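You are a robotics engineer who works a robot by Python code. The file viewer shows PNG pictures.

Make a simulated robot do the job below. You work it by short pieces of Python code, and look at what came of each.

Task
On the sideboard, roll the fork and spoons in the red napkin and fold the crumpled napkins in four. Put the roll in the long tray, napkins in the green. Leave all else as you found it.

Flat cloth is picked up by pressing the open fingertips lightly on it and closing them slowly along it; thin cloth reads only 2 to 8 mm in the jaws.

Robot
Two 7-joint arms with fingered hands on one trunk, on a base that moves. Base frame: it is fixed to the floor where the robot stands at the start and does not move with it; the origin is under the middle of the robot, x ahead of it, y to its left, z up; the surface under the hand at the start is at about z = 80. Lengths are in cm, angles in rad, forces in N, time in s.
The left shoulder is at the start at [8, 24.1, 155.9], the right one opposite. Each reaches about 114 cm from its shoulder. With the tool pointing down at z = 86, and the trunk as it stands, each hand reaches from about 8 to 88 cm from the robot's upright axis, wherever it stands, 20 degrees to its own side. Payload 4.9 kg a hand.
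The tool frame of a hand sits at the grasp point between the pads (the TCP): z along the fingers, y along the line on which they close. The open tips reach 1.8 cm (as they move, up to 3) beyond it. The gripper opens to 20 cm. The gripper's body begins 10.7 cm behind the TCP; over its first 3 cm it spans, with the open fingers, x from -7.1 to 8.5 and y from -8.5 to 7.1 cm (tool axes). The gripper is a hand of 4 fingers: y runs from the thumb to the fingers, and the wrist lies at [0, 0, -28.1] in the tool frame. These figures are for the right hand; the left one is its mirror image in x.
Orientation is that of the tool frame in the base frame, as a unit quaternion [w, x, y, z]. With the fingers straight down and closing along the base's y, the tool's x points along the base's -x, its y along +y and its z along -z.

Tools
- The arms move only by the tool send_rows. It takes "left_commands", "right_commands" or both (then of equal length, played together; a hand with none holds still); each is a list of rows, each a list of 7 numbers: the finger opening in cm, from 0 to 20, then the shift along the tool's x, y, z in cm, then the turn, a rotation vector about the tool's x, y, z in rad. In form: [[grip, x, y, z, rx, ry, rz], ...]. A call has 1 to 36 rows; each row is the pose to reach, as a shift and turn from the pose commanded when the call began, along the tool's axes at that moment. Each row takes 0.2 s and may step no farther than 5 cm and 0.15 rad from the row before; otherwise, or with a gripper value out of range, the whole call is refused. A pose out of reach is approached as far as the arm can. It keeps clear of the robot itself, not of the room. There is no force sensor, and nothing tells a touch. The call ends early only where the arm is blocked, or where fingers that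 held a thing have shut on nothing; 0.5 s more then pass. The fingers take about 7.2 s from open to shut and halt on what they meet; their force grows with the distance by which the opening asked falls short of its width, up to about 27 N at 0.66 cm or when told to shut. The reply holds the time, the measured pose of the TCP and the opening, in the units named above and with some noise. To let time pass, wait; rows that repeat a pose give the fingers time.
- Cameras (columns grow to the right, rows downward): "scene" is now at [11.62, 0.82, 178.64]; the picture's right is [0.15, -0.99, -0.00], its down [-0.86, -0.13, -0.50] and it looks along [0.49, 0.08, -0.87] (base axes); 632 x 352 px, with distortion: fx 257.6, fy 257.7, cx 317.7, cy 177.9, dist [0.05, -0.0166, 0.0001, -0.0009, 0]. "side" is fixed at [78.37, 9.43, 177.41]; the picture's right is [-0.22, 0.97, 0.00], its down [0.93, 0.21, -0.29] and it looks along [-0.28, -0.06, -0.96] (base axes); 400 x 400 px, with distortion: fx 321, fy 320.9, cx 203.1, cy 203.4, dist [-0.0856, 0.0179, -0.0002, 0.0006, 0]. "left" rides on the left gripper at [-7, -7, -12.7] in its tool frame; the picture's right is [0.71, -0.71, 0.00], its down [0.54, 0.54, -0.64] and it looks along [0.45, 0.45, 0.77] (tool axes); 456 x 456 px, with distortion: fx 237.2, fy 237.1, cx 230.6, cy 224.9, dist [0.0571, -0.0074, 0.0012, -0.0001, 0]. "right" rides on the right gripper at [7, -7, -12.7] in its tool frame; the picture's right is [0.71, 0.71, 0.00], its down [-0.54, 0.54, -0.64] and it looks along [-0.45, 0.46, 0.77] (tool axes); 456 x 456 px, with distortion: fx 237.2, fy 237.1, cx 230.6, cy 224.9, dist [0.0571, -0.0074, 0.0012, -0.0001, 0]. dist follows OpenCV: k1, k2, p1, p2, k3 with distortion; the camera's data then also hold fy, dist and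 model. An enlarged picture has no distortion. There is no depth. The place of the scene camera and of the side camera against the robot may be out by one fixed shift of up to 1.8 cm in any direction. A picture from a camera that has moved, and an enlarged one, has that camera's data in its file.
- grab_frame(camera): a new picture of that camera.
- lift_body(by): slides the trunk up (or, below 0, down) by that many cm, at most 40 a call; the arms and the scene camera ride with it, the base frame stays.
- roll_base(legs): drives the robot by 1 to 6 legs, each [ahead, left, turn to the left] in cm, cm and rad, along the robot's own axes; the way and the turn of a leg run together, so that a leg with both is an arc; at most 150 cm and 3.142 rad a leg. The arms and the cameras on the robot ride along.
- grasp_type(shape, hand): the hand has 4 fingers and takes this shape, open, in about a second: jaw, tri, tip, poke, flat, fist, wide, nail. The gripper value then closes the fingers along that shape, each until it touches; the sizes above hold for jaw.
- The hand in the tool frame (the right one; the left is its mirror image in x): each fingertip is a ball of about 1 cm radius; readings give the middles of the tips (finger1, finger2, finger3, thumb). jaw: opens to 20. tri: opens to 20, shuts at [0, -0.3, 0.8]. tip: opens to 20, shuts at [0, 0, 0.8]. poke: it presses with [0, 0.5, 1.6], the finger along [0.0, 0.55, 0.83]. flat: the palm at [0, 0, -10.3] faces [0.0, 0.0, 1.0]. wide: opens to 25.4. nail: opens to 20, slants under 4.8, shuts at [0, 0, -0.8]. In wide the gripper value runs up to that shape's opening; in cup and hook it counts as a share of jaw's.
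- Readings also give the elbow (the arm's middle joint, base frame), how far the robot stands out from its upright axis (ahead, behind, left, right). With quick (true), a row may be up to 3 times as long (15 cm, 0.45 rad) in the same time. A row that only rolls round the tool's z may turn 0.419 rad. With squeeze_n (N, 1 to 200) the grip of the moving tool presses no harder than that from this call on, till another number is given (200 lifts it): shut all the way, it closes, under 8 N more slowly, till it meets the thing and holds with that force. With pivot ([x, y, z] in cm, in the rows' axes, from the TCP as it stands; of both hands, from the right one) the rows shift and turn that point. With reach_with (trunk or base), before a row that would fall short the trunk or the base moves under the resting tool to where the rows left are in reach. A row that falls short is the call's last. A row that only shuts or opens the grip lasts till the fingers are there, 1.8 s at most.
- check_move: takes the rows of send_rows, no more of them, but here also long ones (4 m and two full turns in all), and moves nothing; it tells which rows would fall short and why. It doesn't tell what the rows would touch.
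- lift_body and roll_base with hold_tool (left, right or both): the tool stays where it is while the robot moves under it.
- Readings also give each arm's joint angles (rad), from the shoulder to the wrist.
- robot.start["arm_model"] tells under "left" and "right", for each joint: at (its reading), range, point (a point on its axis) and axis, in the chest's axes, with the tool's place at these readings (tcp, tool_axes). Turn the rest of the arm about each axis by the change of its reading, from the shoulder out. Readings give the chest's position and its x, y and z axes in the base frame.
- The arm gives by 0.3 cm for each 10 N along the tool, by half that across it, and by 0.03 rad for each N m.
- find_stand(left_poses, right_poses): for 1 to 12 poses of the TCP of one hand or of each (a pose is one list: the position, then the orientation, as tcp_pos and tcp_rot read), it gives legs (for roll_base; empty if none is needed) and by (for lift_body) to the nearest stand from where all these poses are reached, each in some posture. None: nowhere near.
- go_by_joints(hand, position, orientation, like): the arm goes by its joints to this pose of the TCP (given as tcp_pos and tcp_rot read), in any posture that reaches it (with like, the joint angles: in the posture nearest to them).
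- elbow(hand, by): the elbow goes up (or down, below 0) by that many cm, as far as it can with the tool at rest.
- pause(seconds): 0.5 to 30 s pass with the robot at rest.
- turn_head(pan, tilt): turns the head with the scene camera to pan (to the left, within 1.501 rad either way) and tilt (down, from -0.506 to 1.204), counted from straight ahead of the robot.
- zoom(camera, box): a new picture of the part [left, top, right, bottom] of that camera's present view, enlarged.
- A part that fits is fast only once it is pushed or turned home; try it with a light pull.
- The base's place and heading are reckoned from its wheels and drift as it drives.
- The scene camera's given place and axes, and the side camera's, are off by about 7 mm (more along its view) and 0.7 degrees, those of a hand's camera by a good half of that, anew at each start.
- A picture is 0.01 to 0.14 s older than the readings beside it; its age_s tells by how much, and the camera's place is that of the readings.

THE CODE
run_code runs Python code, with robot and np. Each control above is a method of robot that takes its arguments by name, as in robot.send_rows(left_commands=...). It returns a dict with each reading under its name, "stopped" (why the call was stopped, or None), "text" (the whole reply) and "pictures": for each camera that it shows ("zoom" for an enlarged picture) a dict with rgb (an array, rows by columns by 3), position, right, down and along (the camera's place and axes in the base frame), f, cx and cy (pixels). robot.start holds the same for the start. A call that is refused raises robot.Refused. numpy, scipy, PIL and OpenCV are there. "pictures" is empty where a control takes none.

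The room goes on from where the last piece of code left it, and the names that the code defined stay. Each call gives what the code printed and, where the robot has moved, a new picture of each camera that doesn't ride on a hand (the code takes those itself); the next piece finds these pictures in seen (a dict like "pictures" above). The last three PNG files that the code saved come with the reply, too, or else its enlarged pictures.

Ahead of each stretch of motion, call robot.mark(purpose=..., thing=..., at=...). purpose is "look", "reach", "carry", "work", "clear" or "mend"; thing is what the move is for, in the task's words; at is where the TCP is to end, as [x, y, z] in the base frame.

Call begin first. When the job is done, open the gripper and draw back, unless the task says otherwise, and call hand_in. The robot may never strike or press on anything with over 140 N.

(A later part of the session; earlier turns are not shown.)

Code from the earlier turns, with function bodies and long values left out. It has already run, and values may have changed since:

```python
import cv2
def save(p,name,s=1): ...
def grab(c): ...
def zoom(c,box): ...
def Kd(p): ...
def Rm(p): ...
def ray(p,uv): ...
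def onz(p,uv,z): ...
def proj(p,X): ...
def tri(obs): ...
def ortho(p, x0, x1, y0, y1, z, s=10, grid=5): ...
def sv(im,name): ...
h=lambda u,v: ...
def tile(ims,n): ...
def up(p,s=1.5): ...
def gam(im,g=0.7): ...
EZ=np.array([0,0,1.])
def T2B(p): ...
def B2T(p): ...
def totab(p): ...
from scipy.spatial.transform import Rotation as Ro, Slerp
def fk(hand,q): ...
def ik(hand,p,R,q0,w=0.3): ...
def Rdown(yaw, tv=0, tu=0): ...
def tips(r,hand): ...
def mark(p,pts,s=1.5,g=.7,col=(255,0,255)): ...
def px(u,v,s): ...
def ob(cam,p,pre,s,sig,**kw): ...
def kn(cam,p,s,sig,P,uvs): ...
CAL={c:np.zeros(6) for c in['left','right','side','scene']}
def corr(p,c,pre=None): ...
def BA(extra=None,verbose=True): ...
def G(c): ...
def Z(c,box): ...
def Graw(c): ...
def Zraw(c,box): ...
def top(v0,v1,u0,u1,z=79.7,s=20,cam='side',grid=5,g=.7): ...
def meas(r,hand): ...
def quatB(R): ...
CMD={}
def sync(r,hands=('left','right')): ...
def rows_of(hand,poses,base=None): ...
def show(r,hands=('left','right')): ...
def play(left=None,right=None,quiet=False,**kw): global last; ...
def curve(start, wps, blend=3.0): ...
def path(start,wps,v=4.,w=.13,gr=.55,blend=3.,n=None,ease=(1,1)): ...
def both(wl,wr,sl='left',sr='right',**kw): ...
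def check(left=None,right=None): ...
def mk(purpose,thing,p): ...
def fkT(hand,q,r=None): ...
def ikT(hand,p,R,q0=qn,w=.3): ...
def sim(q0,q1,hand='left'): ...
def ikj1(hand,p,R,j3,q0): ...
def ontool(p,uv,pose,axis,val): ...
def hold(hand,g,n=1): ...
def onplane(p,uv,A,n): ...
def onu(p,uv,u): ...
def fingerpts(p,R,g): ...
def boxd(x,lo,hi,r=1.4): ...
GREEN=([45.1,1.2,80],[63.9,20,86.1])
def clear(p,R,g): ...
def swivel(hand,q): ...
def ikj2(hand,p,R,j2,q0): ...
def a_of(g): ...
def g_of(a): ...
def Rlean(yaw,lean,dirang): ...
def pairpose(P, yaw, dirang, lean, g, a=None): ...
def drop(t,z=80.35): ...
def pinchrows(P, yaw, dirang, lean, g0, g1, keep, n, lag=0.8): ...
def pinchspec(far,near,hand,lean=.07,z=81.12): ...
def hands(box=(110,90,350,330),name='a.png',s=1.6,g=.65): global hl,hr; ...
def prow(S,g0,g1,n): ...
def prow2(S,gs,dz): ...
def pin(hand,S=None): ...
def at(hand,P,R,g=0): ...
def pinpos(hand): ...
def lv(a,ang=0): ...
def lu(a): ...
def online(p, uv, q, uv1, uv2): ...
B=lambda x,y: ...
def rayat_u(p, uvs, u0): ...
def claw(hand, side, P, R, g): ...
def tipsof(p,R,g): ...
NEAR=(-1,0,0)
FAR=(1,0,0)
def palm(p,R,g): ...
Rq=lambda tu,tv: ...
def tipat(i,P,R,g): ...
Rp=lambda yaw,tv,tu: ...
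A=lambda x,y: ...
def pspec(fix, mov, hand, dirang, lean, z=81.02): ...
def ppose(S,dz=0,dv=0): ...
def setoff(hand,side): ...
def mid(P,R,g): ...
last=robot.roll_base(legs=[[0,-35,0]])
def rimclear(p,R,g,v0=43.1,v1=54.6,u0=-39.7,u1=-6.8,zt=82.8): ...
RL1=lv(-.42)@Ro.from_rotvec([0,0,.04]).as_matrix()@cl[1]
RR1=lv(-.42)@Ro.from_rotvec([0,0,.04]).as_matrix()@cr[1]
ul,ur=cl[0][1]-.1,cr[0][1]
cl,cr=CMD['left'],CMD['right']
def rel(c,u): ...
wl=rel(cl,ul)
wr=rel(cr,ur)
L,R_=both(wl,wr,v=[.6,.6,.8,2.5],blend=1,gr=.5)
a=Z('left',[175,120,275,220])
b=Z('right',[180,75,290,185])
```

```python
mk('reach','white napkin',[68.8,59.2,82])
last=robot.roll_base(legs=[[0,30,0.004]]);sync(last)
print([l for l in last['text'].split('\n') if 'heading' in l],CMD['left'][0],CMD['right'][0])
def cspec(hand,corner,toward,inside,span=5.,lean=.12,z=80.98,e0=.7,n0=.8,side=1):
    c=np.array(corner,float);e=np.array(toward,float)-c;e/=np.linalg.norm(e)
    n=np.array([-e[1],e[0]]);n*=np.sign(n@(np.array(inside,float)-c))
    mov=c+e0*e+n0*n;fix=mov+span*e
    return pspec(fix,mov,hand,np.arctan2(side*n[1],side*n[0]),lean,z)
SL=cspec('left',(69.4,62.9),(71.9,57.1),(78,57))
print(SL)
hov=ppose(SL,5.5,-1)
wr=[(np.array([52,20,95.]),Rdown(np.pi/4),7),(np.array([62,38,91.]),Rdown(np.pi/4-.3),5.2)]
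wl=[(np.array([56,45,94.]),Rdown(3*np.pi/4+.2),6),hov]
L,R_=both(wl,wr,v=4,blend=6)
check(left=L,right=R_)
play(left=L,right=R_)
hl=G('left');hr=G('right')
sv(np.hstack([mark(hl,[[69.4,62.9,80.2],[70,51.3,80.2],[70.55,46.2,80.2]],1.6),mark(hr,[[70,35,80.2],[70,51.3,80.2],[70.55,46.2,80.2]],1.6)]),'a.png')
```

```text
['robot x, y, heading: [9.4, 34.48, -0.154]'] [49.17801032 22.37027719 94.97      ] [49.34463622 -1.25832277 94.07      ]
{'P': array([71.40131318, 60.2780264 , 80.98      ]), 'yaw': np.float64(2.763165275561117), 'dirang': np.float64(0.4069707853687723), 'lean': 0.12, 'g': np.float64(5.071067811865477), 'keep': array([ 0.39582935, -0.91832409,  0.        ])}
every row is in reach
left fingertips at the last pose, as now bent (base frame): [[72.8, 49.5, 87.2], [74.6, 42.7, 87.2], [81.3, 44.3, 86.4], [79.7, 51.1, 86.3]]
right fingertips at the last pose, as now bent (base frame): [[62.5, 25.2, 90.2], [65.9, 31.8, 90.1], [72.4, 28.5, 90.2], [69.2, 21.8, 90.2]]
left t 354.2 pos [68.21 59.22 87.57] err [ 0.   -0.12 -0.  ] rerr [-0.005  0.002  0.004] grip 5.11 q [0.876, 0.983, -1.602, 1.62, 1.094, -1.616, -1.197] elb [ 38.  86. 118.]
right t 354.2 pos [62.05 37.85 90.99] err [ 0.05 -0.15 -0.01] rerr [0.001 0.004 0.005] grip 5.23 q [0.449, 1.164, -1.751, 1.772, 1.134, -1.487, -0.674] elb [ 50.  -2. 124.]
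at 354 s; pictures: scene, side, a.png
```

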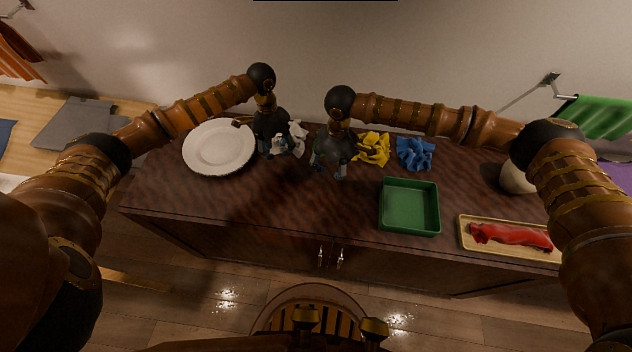

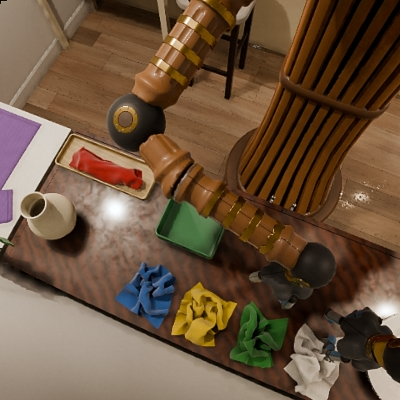

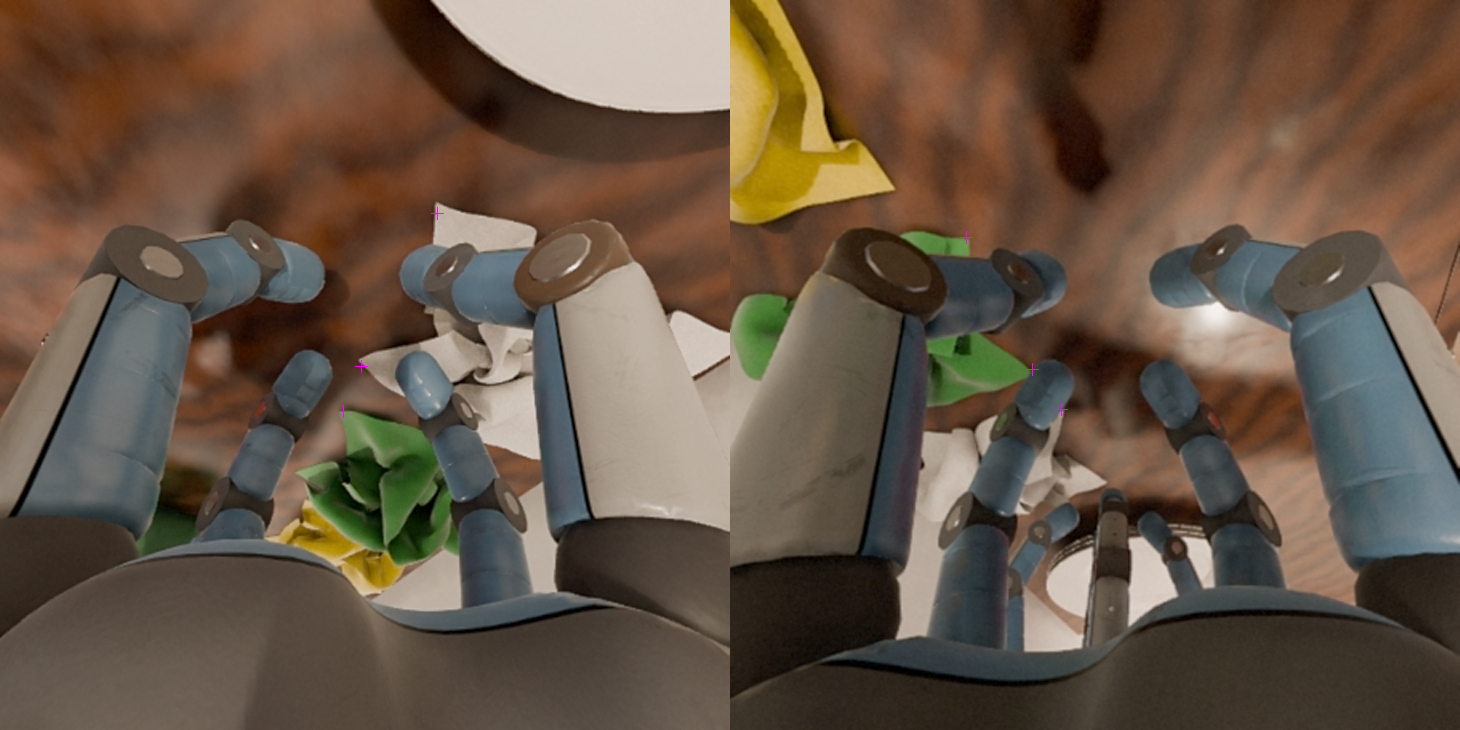

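```python
def crop(cam,P,r=14):
    p=G(cam);uv=proj(p,[P])[0];H,W=p['rgb'].shape[:2]
    k=1 if cam!='scene' else 1.8
    return Z(cam,[max(0,uv[0]-r*k),max(0,uv[1]-r),min(W,uv[0]+r*k),min(H,uv[1]+r)])
def crops(items,name='a.png',size=360,n=4,g=.6):
    global CP
    CP=[];ims=[]
    for cam,P,r in items:
        q=crop(cam,P,r);h,w=q['rgb'].shape[:2];s_=size/h
        x0=int((w*s_-size)//2)
        im=mark(q,[P],s_,g)[:size,max(0,x0):max(0,x0)+size]
        im=cv2.copyMakeBorder(im,0,size-im.shape[0],0,size-im.shape[1],cv2.BORDER_CONSTANT)
        CP.append((q,s_,max(0,x0)));ims.append(im)
    while len(ims)%n: ims.append(np.zeros_like(ims[0]))
    sv(np.vstack([np.hstack(ims[i:i+n]) for i in range(0,len(ims),n)]),name)
    CP.append((size,n))
def cp(x,y):
    size,n=CP[-1];i=int(y//size)*n+int(x//size);q,s_,x0=CP[i]
    return (q,px(x%size+x0,y%size,s_))
P1,P2,P3,P4,P5=[69.4,62.9,80.2],[70,51.3,80.2],[70.55,46.2,80.2],[70,35,80.2],[72.2,31.15,80.2]
crops([('left',P1,30),('left',P2,25),('left',P3,25),('right',P5,30),('side',P1,10),('side',P2,10),('side',P3,10),('side',P5,10),('right',P4,30),('right',P3,25),('side',P4,10),('scene',P5,10)])
```

```text
at 354 s; pictures: a.png
```

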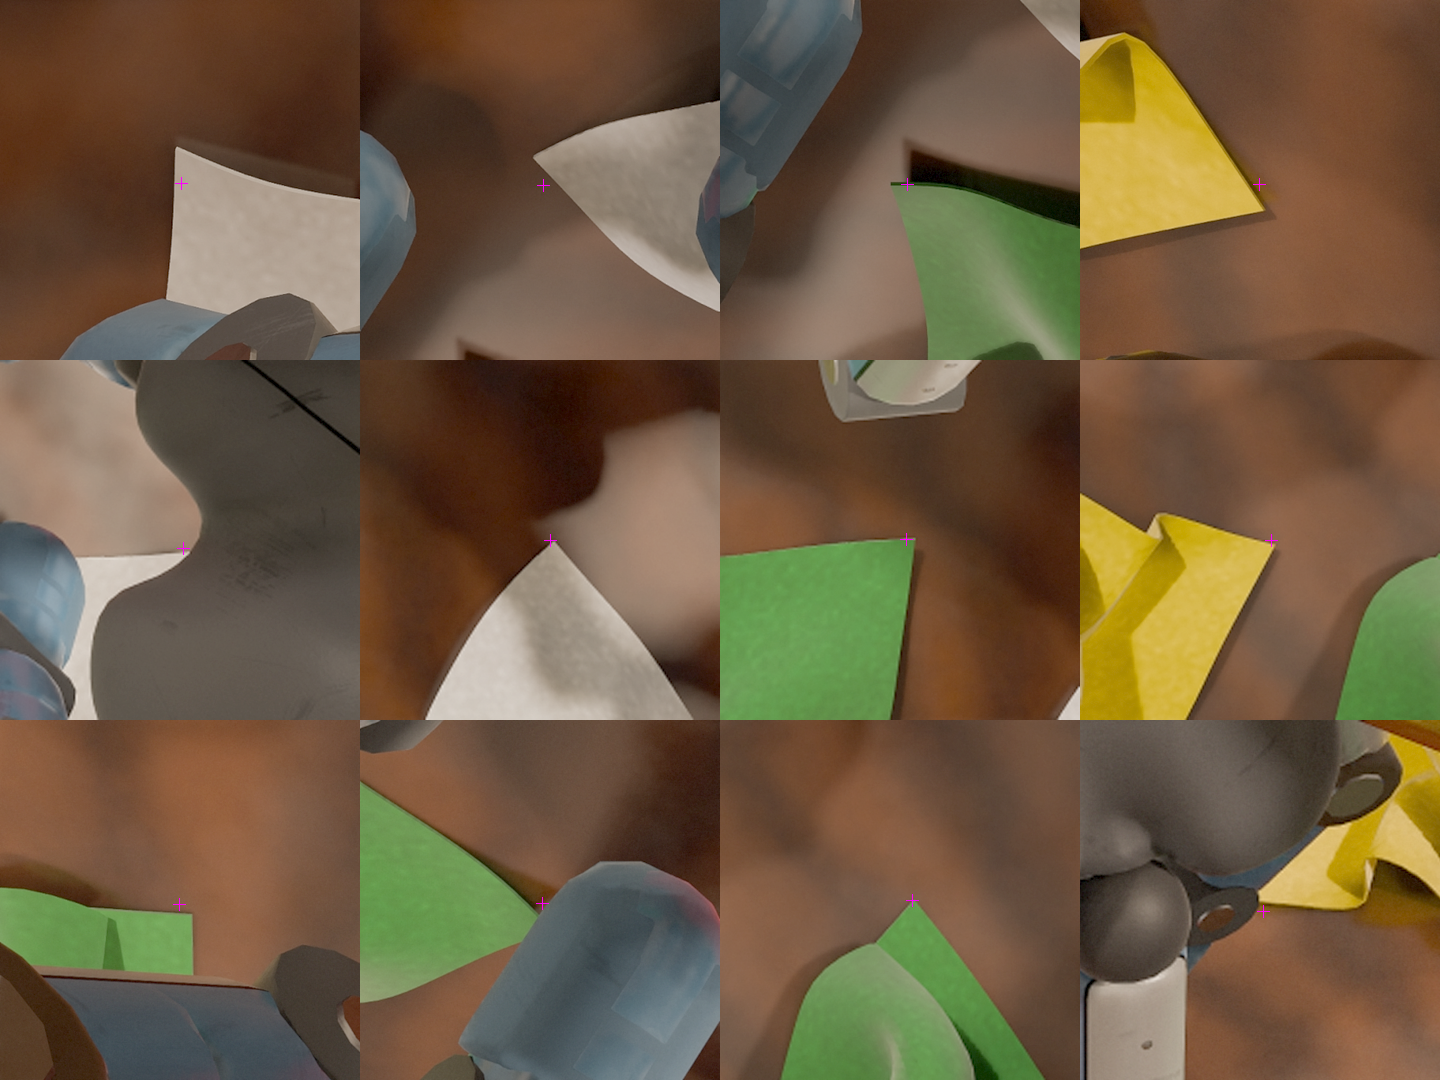

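```python
for nm,h_,s_ in [('P1',(176,147),(188,551)),('P2',(533,157),(553,542)),('P3',(891,184),(915,538)),('P5',(1266,210),(1276,543)),('P4',(192,913),(913,900))]:
    for z in (80.2,80.6): print(nm,z,onz(*cp(*h_),z).round(2),onz(*cp(*s_),z).round(2),(onz(*cp(*h_),z)-onz(*cp(*s_),z)).round(2))
```

```text
P1 80.2 [69.1  63.28 80.2 ] [69.43 63.01 80.2 ] [-0.32  0.28  0.  ]
P1 80.6 [69.03 63.4  80.6 ] [69.45 62.84 80.6 ] [-0.42  0.56  0.  ]
P2 80.2 [69.64 51.77 80.2 ] [70.01 51.37 80.2 ] [-0.37  0.4   0.  ]
P2 80.6 [69.56 52.11 80.6 ] [70.03 51.25 80.6 ] [-0.47  0.86  0.  ]
P3 80.2 [70.3  46.05 80.2 ] [70.45 46.35 80.2 ] [-0.15 -0.31  0.  ]
P3 80.6 [70.21 46.51 80.6 ] [70.47 46.26 80.6 ] [-0.26  0.25  0.  ]
P5 80.2 [72.32 31.5  80.2 ] [72.22 31.28 80.2 ] [0.1  0.22 0.  ]
P5 80.6 [72.1  31.44 80.6 ] [72.23 31.24 80.6 ] [-0.13  0.2   0.  ]
P4 80.2 [69.89 35.2  80.2 ] [69.99 35.01 80.2 ] [-0.11  0.19  0.  ]
P4 80.6 [69.71 35.08 80.6 ] [70.01 34.95 80.6 ] [-0.31  0.13  0.  ]
at 354 s; pictures: none, as the robot has not moved
```

```python
PRE={'side':(0.24,-0.38,0.009)}
def G(c): return corr(totab(grab(c)),CAL[c],PRE.get(c))
def Z(c,box): return corr(totab(zoom(c,box)),CAL[c],PRE.get(c))
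def stroke(S,press=.2):
    n=int(np.ceil((S['g']-2.2)/.42))
    gs=list(np.linspace(S['g'],2.2,n+1)[1:])+[1.7,1.2,0]
    dz=list(np.interp(range(n),[0,2,n-1],[0,-.5*press,-press]))+[-press-.02,-press,-press+.12]
    return prow2(S,gs,dz)
def down(hand,S,via=(),v=3):
    w=list(via)+[ppose(S,2.0,-.2),ppose(S,.45),ppose(S)]
    return path(hand,w,v=[v]*(len(via)+1)+[1.2,.35],blend=.8)
SL=cspec('left',(69.1,63.28),(71.6,57.45),(78,57))
L=down('left',SL)+stroke(SL)
mk('reach','white napkin',L[-1][0])
play(left=L,squeeze_n=12)
print(setoff('left',FAR),last['left_fingertips'])
RL0=CMD['left'][1].copy()
pl=at('left',(65,67,87.5),Rdown(3*np.pi/4+.15,0,.1))
L=path('left',[at('left',pinpos('left')+[-.5,.5,2],RL0),pl],v=[1,2],blend=1)
mk('work','white napkin',pl[0])
play(left=L)
hands((60,60,400,400),'b.png',s=1.6,g=.7)
sv(top(58,92,30,72,z=80.3,s=26),'a.png')
```

```text
left t 357.9 pos [70.69 58.82 81.81] err [ 0.   -0.17 -0.02] rerr [-0.006 -0.    -0.003] grip 2.3 q [0.799, 0.949, -1.611, 1.443, 1.061, -1.515, -1.279] elb [ 39.  83. 117.]
[71.41845482 59.16286555 81.37394984] [[-1.16, -0.11, 0.17], [-0.03, 1.05, 0.18], [1.17, 0.02, 0.28], [-0.02, -1.27, 0.39]]
left t 359.6 pos [69.59 60.13 84.12] err [ 5.42 -6.74 -3.73] rerr [0.059 0.118 0.222] grip 0.0 q [0.86, 0.972, -1.628, 1.531, 1.075, -1.541, -1.283] elb [ 38.  85. 118.]
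STOPPED stopped in row 4 (left hand): the held thing left the tool; the commanded pose is now the measured one
time_s: 359.6
left_tcp_pos: [78.71, 47.57, 84.12]
left_tcp_rot: [0.032, 0.957, -0.284, -0.047]
left_grip_width: 0.0
left_shape: jaw
left_fingertips: [[-1.21, 0.09, 1.21], [0.0, 1.18, 1.18], [1.14, -0.05, 1.22], [0.03, -0.99, 1.09]]
left_joint angles: [0.86, 0.972, -1.628, 1.531, 1.075, -1.541, -1.283]
left_elbow: [52.1, 77.7, 117.6]
right_tcp_pos: [67.55, 26.87, 90.98]
right_tcp_rot: [-0.002, -0.16, 0.987, 0.001]
right_grip_width: 5.23
right_shape: jaw
right_fingertips: [[3.55, -0.04, 0.87], [0.01, 3.61, 0.79], [-3.54, 0.02, 0.77], [0.03, -3.62, 0.87]]
right_joint angles: [0.447, 1.162, -1.752, 1.77, 1.133, -1.485, -0.674]
right_elbow: [49.4, -10.3, 124.6]
left joints allow a turn about the tool's z of: [1.745, -4.712]
trunk travel left (down, up): [-44.8, 39.2]
robot x, y, heading: [9.4, 34.47, -0.154]
stands out: [75.0, 30.0, 59.0, 44.0]
chest position: [10.27, 34.7, 142.99]
chest axes: [[0.9871, -0.16, -0.0049], [0.16, 0.9871, -0.0008], [0.005, 0.0, 1.0]]
head pan, tilt: [0.148, 1.045]
stopped in row 4 (left hand): the held thing left the tool; the commanded pose is now the measured one
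Traceback (most recent call last):
  File "code140", line 21, in <module>
    play(left=L)
    ~~~~^^^^^^^^
  File "code13", line 31, in play
    show(r,seq.keys());print(r['text']);sync(r,seq.keys());raise RuntimeError('stopped: %s'%r['stopped'])
                                                           ^^^^^^^^^^^^^^^^^^^^^^^^^^^^^^^^^^^^^^^^^^^^^^
RuntimeError: stopped: stopped in row 4 (left hand): the held thing left the tool; the commanded pose is now the measured one
at 360 s; pictures: scene, side
```

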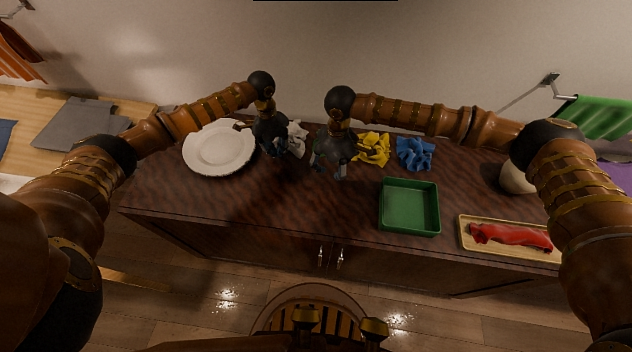

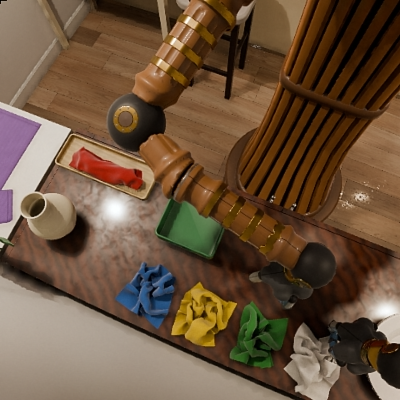

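```python
a=Z('left',[130,110,330,310]);s=Z('scene',[240,105,340,165])
sv(gam(up(a,2),.9),'a.png');sv(gam(up(s,2),.8),'b.png');sv(top(58,92,40,72,z=80.3,s=26,g=.9),'c.png')
```

```text
at 361 s; pictures: a.png, b.png, c.png
```

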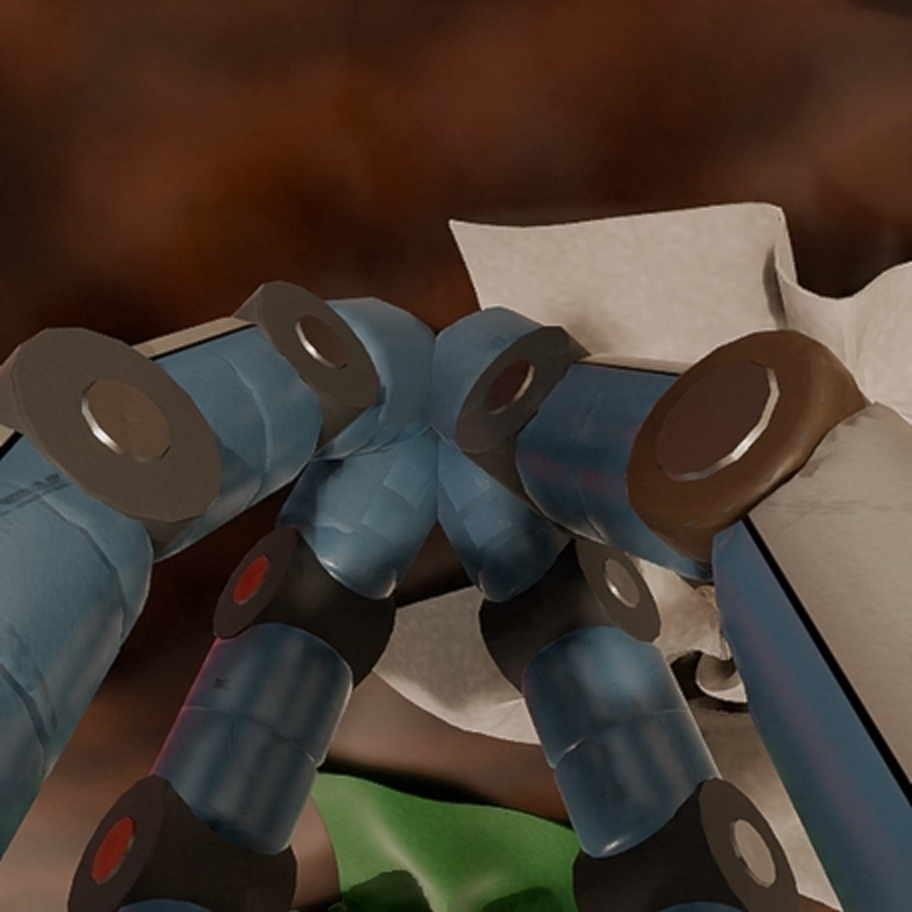

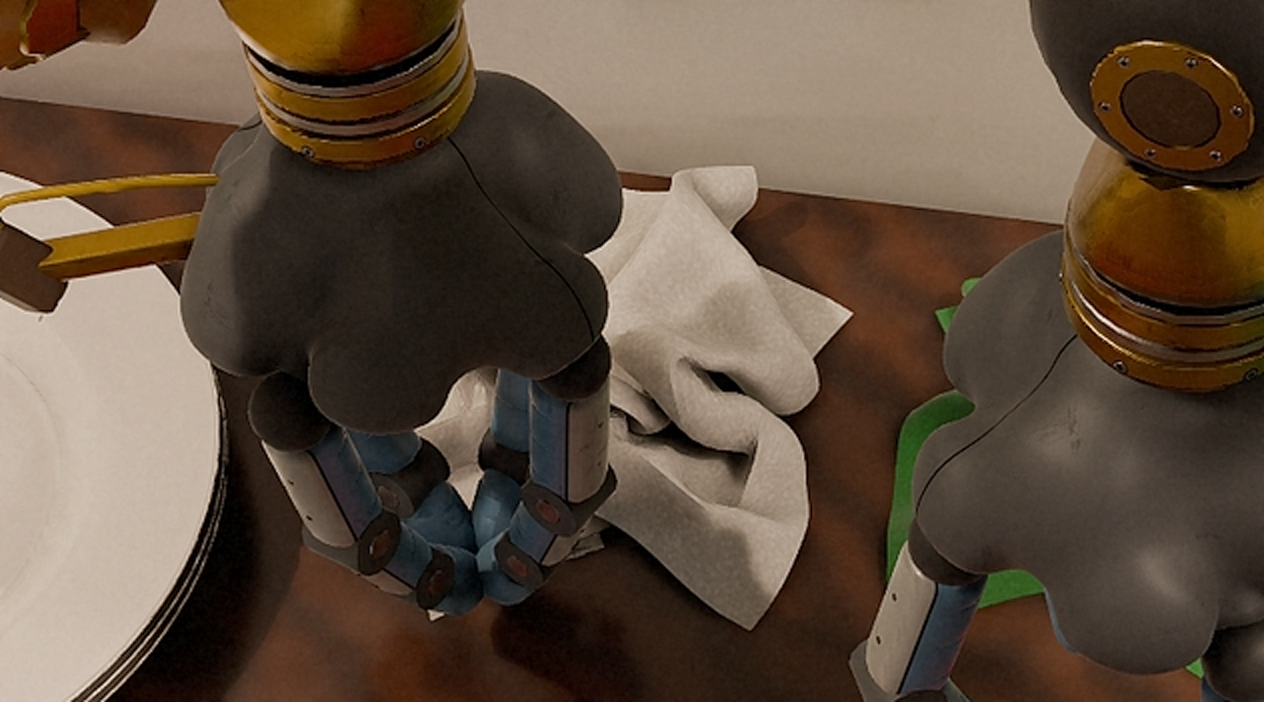

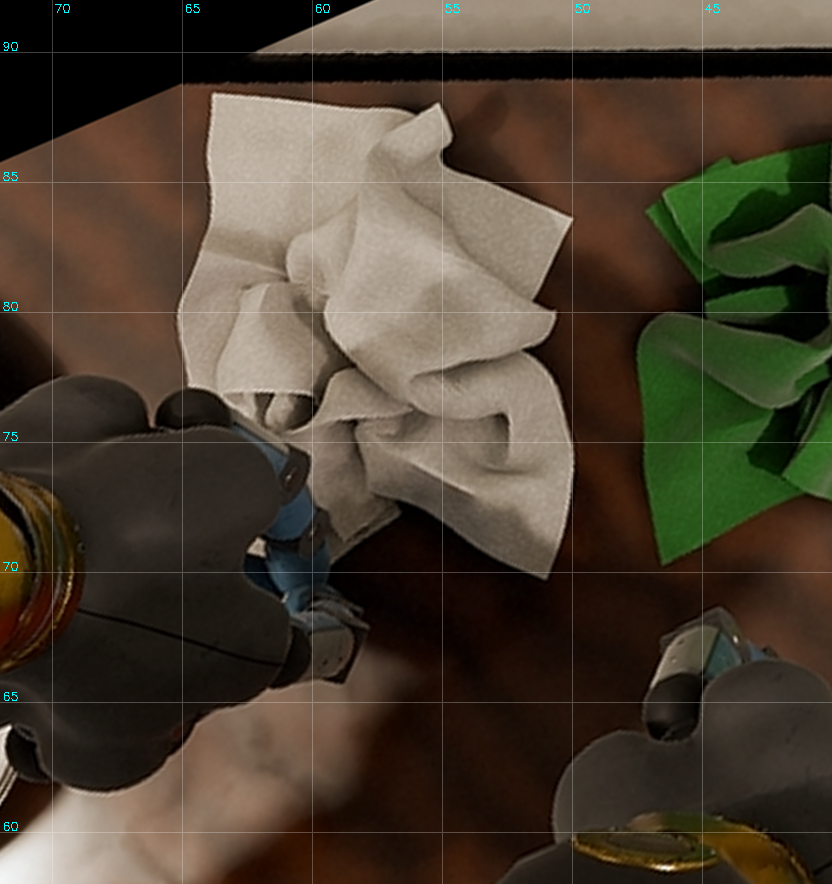

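```python
def spec(hand,fix,mov,dirang,lean=.25,bias=.08,z=80.98,turn=0):
    S=pspec(fix,mov,hand,dirang,lean,z);S['yaw']+=turn;S['hand']=hand
    span=2*a_of(S['g']);k=S['keep']
    S['Rt']=Ro.from_rotvec(-bias/span*np.cross(EZ,k)).as_matrix()   # lowers the moving tip
    return S
def sp(S,g=None,dz=0,d=(0,0),gask=None,share=1.):
    g=S['g'] if g is None else g
    P=S['P']+share*S['keep']*(a_of(S['g'])-a_of(g))+[d[0],d[1],dz]
    p,R,_=pairpose(P,S['yaw'],S['dirang'],S['lean'],g)
    return (P+S['Rt']@(p-P),S['Rt']@R,g if gask is None else gask)
def down(S,via=(),v=3,start=None):
    w=list(via)+[sp(S,dz=2.0),sp(S,dz=.5),sp(S)]
    return path(start if start is not None else S['hand'],w,v=[v]*(len(via)+1)+[1.2,.35],blend=.8)
def stroke(S,g1=2.4,press=.25,n=None):
    n=n or int(np.ceil((S['g']-g1)/.38))
    return [sp(S,g,dz) for g,dz in zip(np.linspace(S['g'],g1,n+1)[1:],np.interp(range(n),[0,2,n-1],[-.03,-.55*press,-press]))]
def shut(S,press=.25):
    return [sp(S,max(g,1.3),dz,gask=g) for g,dz in zip([2.0,1.6,1.2,.7,0],[-press-.08,-press-.16,-press-.22,-press-.26,-press-.26])]
SL=spec('left',(73.55,61.2),(69.65,63.0),-2.0,lean=.3,bias=.1)
print(SL,tipsof(*sp(SL)).tolist())
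CMD['left'][2]=0
L=down(SL)
mk('mend','white napkin',L[-1][0])
play(left=L);print(tips(last,'left').round(2))
a=Z('left',[130,110,330,310])
play(left=stroke(SL));print(tips(last,'left').round(2),last['left_fingertips'])
b=Z('left',[130,110,330,310])
sv(np.hstack([gam(up(a,1.6),.8),gam(up(b,1.6),.8)]),'a.png')
```

```text
{'P': array([71.6 , 62.1 , 80.98]), 'yaw': np.float64(1.9237867146218068), 'dirang': np.float64(-2.0032041023654346), 'lean': 0.3, 'g': np.float64(4.074537019394964), 'keep': array([ 0.90795938, -0.41905818,  0.        ]), 'hand': 'left', 'Rt': array([[ 9.99776598e-01,  1.03108569e-04, -2.11363019e-02],
       [ 1.03108569e-04,  9.99952411e-01,  9.75521628e-03],
       [ 2.11363019e-02, -9.75521628e-03,  9.99729010e-01]])} [[73.5, 61.2, 81.0], [69.7, 63.0, 80.9], [71.3, 66.7, 82.2], [75.2, 64.9, 82.3]]
left t 363.5 pos [72.35 63.75 82.5 ] err [ 0.02 -0.01  0.12] rerr [-0.    -0.001  0.003] grip 4.17 q [0.798, 1.134, -1.899, 1.613, 0.824, -1.426, -1.777] elb [ 42.  86. 123.]
[[71.37 66.62 82.37]
 [69.74 63.09 81.09]
 [73.54 61.25 81.18]
 [75.24 65.01 82.4 ]]
left t 365.0 pos [72.67 62.99 82.01] err [ 0.04 -0.01  0.06] rerr [-0.003 -0.002  0.001] grip 2.81 q [0.778, 1.126, -1.895, 1.593, 0.82, -1.422, -1.773] elb [ 42.  85. 122.]
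[[72.39 64.02 82.01]
 [71.58 62.67 81.58]
 [73.03 62.09 81.64]
 [74.2  63.6  82.03]] [[-1.04, -0.07, 0.22], [-0.02, 1.2, 0.17], [1.02, 0.04, 0.18], [0.0, -1.61, 0.36]]
at 365 s; pictures: scene, side, a.png
```

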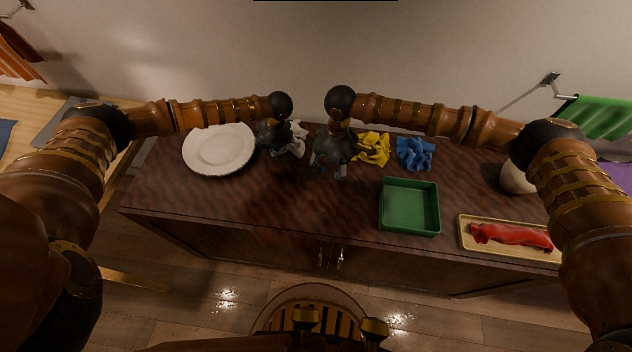

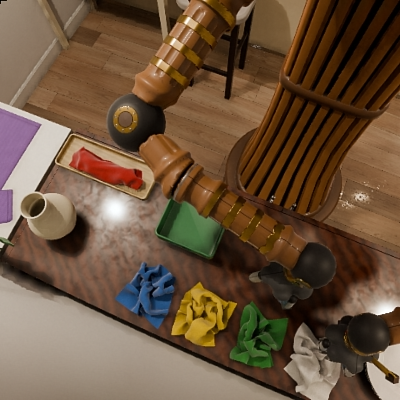

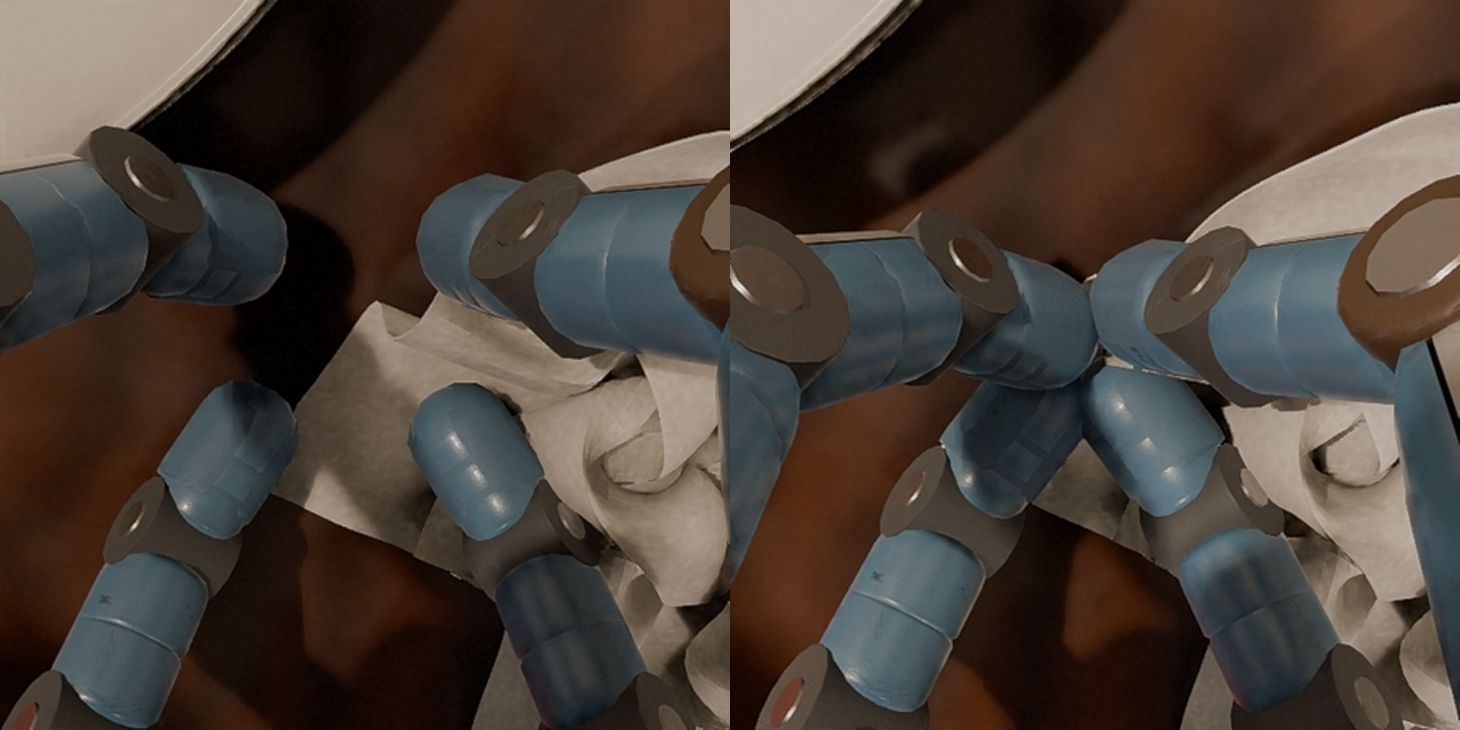

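```python
import inspect
im=top(38,92,-8,75,z=80.5,s=12)
print(type(im))
sv(im,'a.png')
hands((60,40,400,380),'b.png',1.6)
q=Z('scene',[170,40,470,260]);sv(gam(up(q,1.5),.7),'c.png')
print(tips(last,'left').round(2))
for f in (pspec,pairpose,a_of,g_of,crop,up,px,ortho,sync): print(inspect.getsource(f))
```

```text
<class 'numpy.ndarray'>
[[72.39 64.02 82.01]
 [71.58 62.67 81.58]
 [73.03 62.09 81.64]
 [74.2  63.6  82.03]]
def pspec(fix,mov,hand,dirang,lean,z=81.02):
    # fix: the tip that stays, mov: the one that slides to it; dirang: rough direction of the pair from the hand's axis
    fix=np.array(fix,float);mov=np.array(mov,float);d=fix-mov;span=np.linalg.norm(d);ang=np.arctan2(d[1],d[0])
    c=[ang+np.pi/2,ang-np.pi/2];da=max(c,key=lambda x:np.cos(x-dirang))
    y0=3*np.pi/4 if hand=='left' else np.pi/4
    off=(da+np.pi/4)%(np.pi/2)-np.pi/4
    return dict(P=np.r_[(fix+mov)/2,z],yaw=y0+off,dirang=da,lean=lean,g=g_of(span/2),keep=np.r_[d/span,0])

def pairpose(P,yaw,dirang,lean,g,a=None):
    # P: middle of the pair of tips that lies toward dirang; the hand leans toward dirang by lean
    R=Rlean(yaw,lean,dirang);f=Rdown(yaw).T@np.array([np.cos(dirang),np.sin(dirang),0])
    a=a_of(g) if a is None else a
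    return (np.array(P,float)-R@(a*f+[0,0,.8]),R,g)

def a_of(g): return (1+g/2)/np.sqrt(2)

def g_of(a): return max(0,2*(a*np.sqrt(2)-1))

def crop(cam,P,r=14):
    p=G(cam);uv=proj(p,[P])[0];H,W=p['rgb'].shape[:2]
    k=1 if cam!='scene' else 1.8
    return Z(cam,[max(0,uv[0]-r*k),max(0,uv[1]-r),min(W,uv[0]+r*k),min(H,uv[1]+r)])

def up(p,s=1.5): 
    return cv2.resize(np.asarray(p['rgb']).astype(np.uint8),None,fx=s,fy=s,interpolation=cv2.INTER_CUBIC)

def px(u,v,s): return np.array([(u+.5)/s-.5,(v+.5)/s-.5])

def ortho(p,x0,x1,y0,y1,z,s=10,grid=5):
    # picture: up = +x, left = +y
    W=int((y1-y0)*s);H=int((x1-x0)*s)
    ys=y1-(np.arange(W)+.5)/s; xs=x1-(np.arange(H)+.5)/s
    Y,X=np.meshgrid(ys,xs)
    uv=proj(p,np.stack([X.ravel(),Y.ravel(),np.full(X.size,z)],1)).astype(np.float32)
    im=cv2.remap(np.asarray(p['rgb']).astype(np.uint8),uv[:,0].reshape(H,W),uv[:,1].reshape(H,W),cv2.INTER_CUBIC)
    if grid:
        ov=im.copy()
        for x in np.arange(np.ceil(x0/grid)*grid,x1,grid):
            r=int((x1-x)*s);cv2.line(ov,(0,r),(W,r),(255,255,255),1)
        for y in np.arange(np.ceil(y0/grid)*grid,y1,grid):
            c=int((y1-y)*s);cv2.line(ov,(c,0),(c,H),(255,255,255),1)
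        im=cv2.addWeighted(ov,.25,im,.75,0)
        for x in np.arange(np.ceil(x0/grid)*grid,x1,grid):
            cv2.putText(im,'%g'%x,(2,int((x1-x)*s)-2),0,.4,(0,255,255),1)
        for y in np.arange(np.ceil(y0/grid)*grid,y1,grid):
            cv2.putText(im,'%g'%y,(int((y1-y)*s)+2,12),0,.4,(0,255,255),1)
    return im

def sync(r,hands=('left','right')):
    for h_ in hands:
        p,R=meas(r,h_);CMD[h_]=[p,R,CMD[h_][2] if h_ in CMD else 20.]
at 365 s; pictures: a.png, b.png, c.png
```

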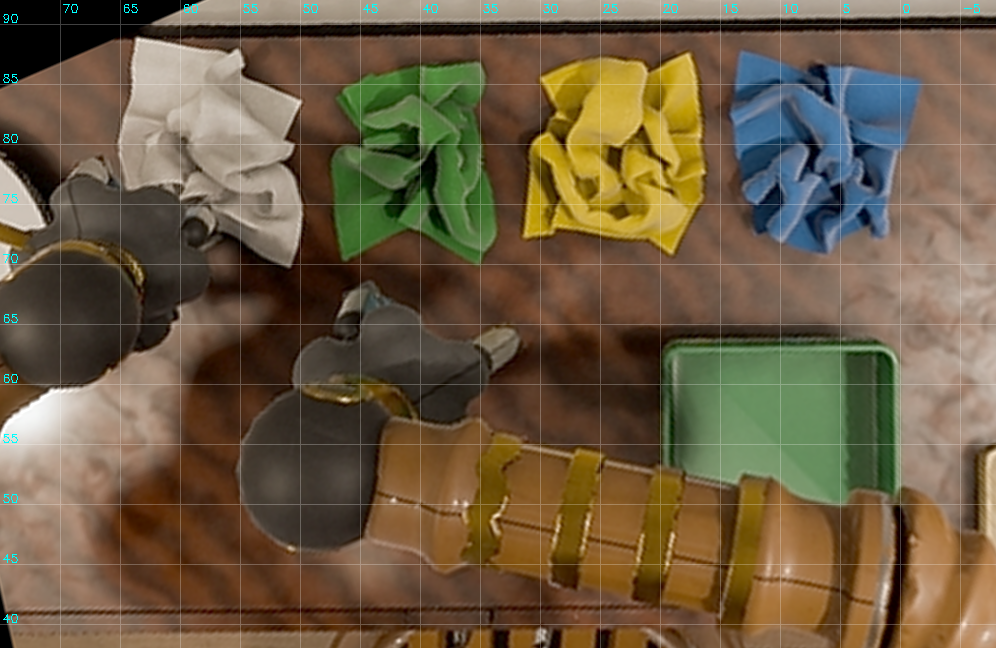

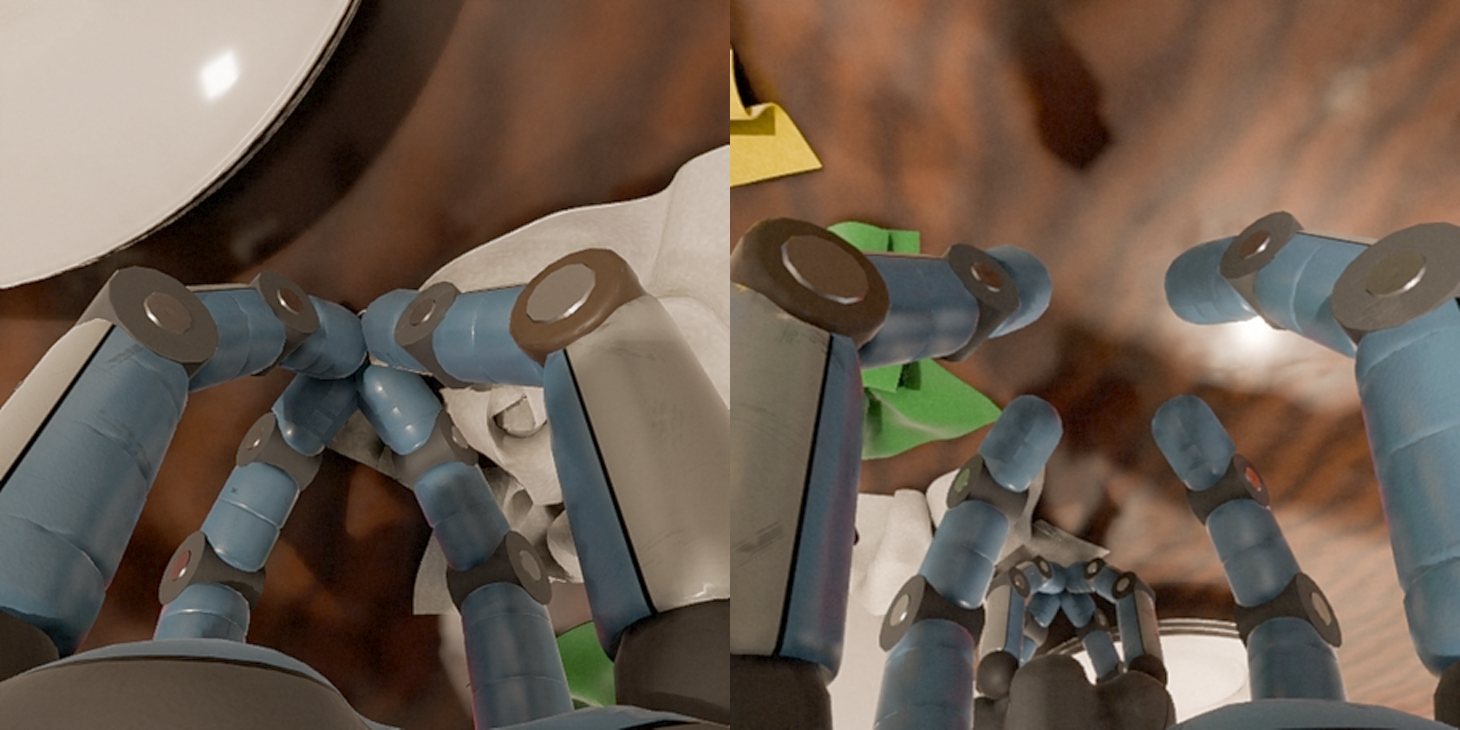

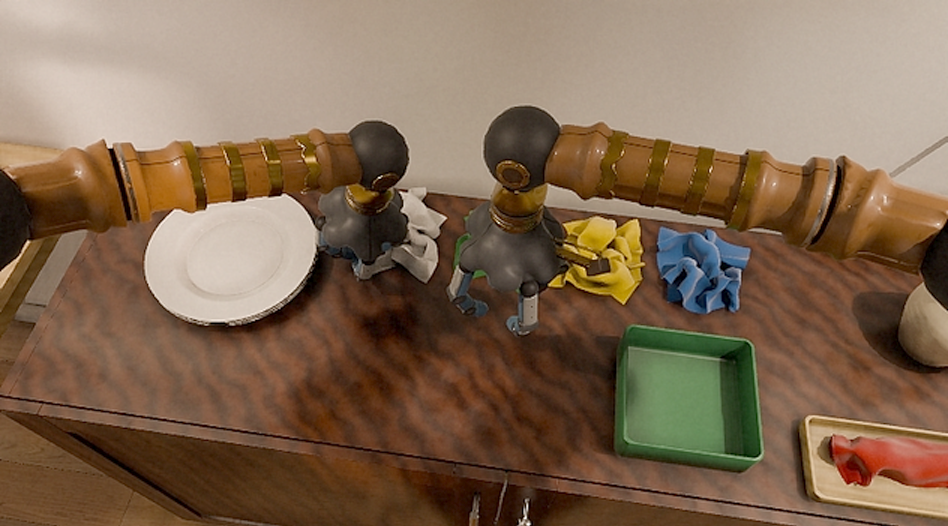

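```python
crops([('side',[71,53,80.3],16),('scene',[71,53,80.3],12),('right',[71,53,80.3],45),('left',[71,53,80.3],50),
       ('side',[75,57,81],30),('scene',[70,62,80.3],12),('right',[70,62.5,80.3],35),('left',[70,62.5,80.3],40)],'a.png',size=400)
```

```text
at 365 s; pictures: a.png
```

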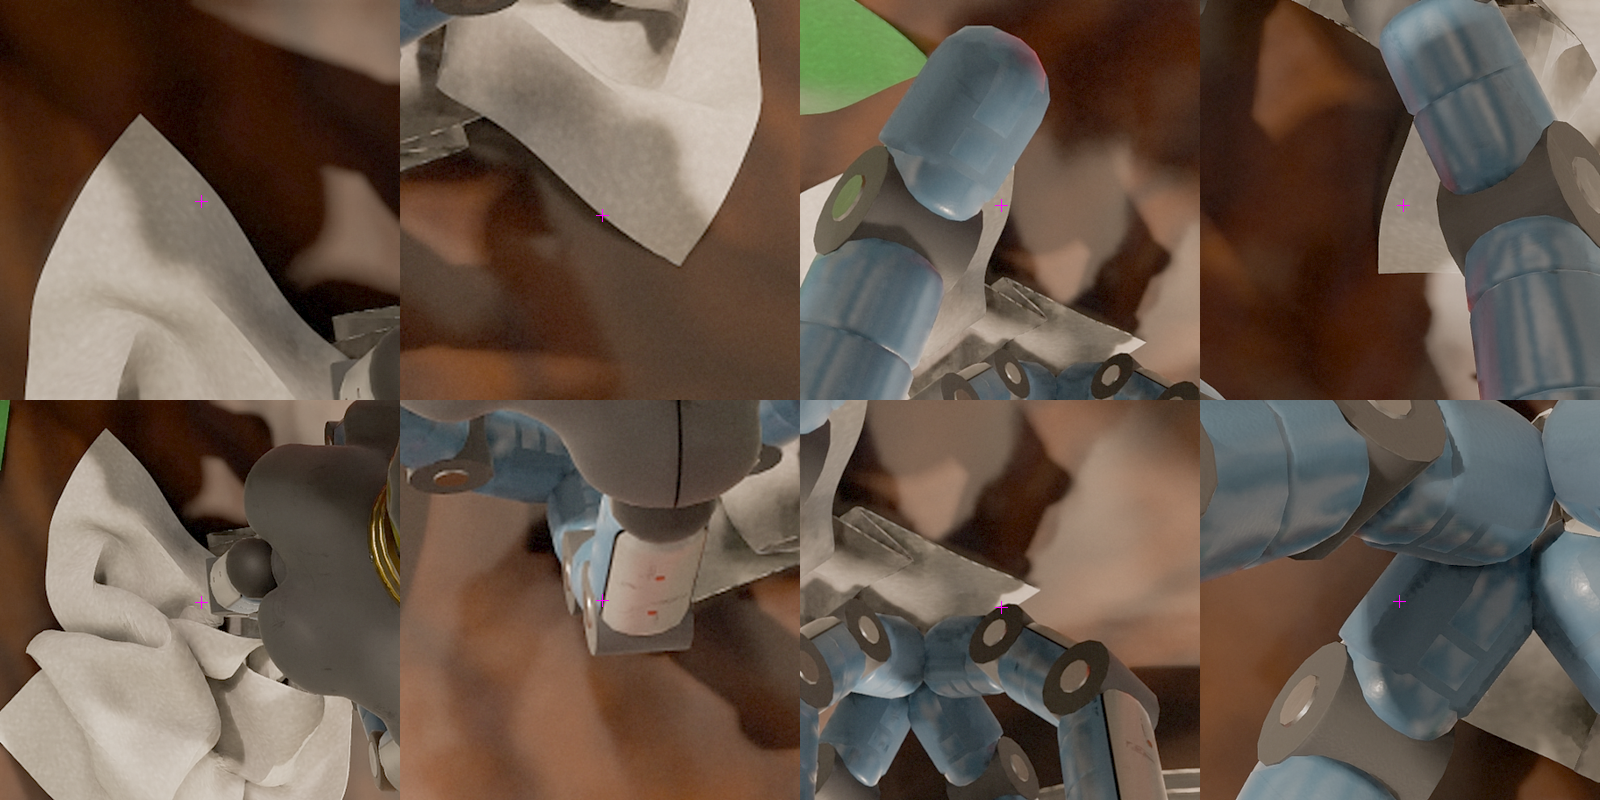

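```python
A=[cp(140,114),cp(681,265),cp(1379,273)]
print('NR',tri(*A) if False else None)
for q,uv in A: print(onz(q,uv,80.2))
for q,uv in [cp(1040,590),cp(1146,343)]: print('NL',onz(q,uv,80.15))
q,uv=cp(850,507);print('pleat',onz(q,uv,80.5))
q,uv=cp(910,555);print('pleat',onz(q,uv,80.4))
```

```text
NR None
[69.70486425 51.07312304 80.2       ]
[69.93784412 50.89548456 80.2       ]
[69.69992877 51.24961786 80.2       ]
NL [68.71047566 62.23259711 80.15      ]
NL [68.72721117 62.27664824 80.15      ]
pleat [72.39963327 56.37464679 80.5       ]
pleat [71.64413996 59.08320421 80.4       ]
at 365 s; pictures: none, as the robot has not moved
```

```python
SG={'left':1,'right':-1};Y0={'left':3*np.pi/4,'right':np.pi/4}
def Rh(hand,out=0,back=0,turn=0):
    # diagonal claw; out: leans to its own side, back: leans to the robot, turn: about the vertical
    return Ro.from_rotvec([0,0,turn]).as_matrix()@lv(-back)@lu(SG[hand]*out)@Rdown(Y0[hand])
def tipi(hand,near=True,outer=True):
    T=np.array([[1,0,0],[0,1,0],[-1,0,0],[0,-1,0]])@Rdown(Y0[hand]).T
    return int(np.argmax(T@np.array([-1 if near else 1,SG[hand]*(1 if outer else -1),0])))
def otip(hand,P,R,g): return tipat(tipi(hand),P,R,g)
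PL=np.array([70.1,62.0,80.75]);PR=np.array([71.0,51.65,80.75])
RL=Rh('left',.45,.25);RR=Rh('right',.45,.25);g0=3.0
wl=[otip('left',PL+[0,0,2.2],RL,g0),otip('left',PL,RL,g0)]
wr=[otip('right',PR+[-1,-2,5],RR,g0),otip('right',PR+[0,0,2.2],RR,g0),otip('right',PR,RR,g0)]
print(tipsof(*wl[-1]));print(tipsof(*wr[-1]))
L,Rr=both(wl,wr,v=3)
check(L,Rr)
```

```text
[[73.1 58.8 83.1]
 [69.7 58.8 82.2]
 [70.1 62.  80.8]
 [73.5 62.  81.6]]
[[71.  51.6 80.8]
 [70.6 54.8 82.2]
 [74.  54.8 83.1]
 [74.4 51.6 81.6]]
every row is in reach
left fingertips at the last pose, as now bent (base frame): [[80.2, 48.5, 82.0], [79.6, 47.1, 82.6], [81.2, 46.9, 83.0], [82.0, 48.5, 82.2]]
right fingertips at the last pose, as now bent (base frame): [[77.9, 38.3, 80.1], [78.0, 42.9, 82.4], [82.9, 42.1, 83.6], [82.7, 37.4, 81.5]]
at 365 s; pictures: scene, side
```

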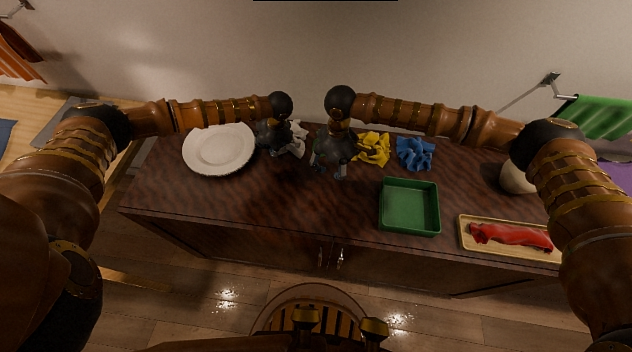

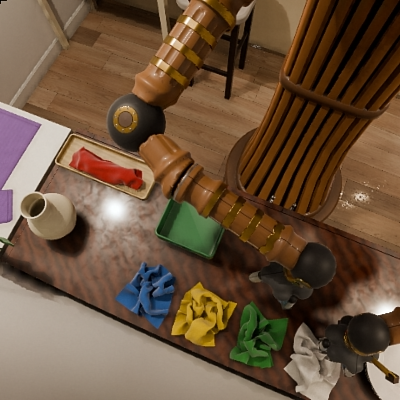

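```python
def plateclear(p,R,g):
    m=99
    for x,r in fingerpts(p,R,g):
        d=max(0,np.hypot(x[0]-72,x[1]-85)-14.2);m=min(m,np.hypot(d,max(0,x[2]-84.5))-r)
    return round(m,2)
def bodypts(p,R): return [(np.array(p)+R@np.array([0,0,z]),r) for z,r in[(-13.5,7.0),(-18,5.5),(-24,5),(-28,5.5)]]
def handclear(a,b):
    A=fingerpts(*a)+bodypts(*a[:2]);B=fingerpts(*b)+bodypts(*b[:2])
    PA=np.array([x for x,_ in A]);rA=np.array([r for _,r in A]);PB=np.array([x for x,_ in B]);rB=np.array([r for _,r in B])
    return round(float((np.linalg.norm(PA[:,None]-PB[None],axis=2)-rA[:,None]-rB[None]).min()),2)
def audit(L,Rr):
    n=max(len(L),len(Rr));L=list(L)+[L[-1] if L else CMD['left']]*(n-len(L));Rr=list(Rr)+[Rr[-1] if Rr else CMD['right']]*(n-len(Rr))
    print('n',n,'plate',min(plateclear(*a) for a in L),'hands',min(handclear(a,b) for a,b in zip(L,Rr)),'green tray L/R',min(clear(*a)[0] for a in L),min(clear(*a)[0] for a in Rr),'lowest',min(clear(*a)[2] for a in L),min(clear(*a)[2] for a in Rr))
audit(L,Rr)
print([plateclear(*a) for a in L]);print([handclear(a,b) for a,b in zip(L,Rr)]);print([clear(*a)[2] for a in L])
print(GREEN)
```

```text
n 10 plate 2.3 hands 0.11 green tray L/R 35.9 13.47 lowest 79.75 79.75
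[np.float64(2.3), np.float64(2.31), np.float64(2.33), np.float64(2.35), np.float64(2.37), np.float64(2.46), np.float64(2.64), np.float64(2.86), np.float64(2.84), np.float64(2.72)]
[7.2, 8.01, 7.33, 6.45, 5.14, 3.03, 1.32, 0.37, 0.12, 0.11]
[np.float64(79.8), np.float64(80.11), np.float64(80.58), np.float64(81.08), np.float64(81.28), np.float64(81.47), np.float64(81.6), np.float64(81.52), np.float64(80.36), np.float64(79.75)]
([45.1, 1.2, 80], [63.9, 20, 86.1])
at 365 s; pictures: none, as the robot has not moved
```

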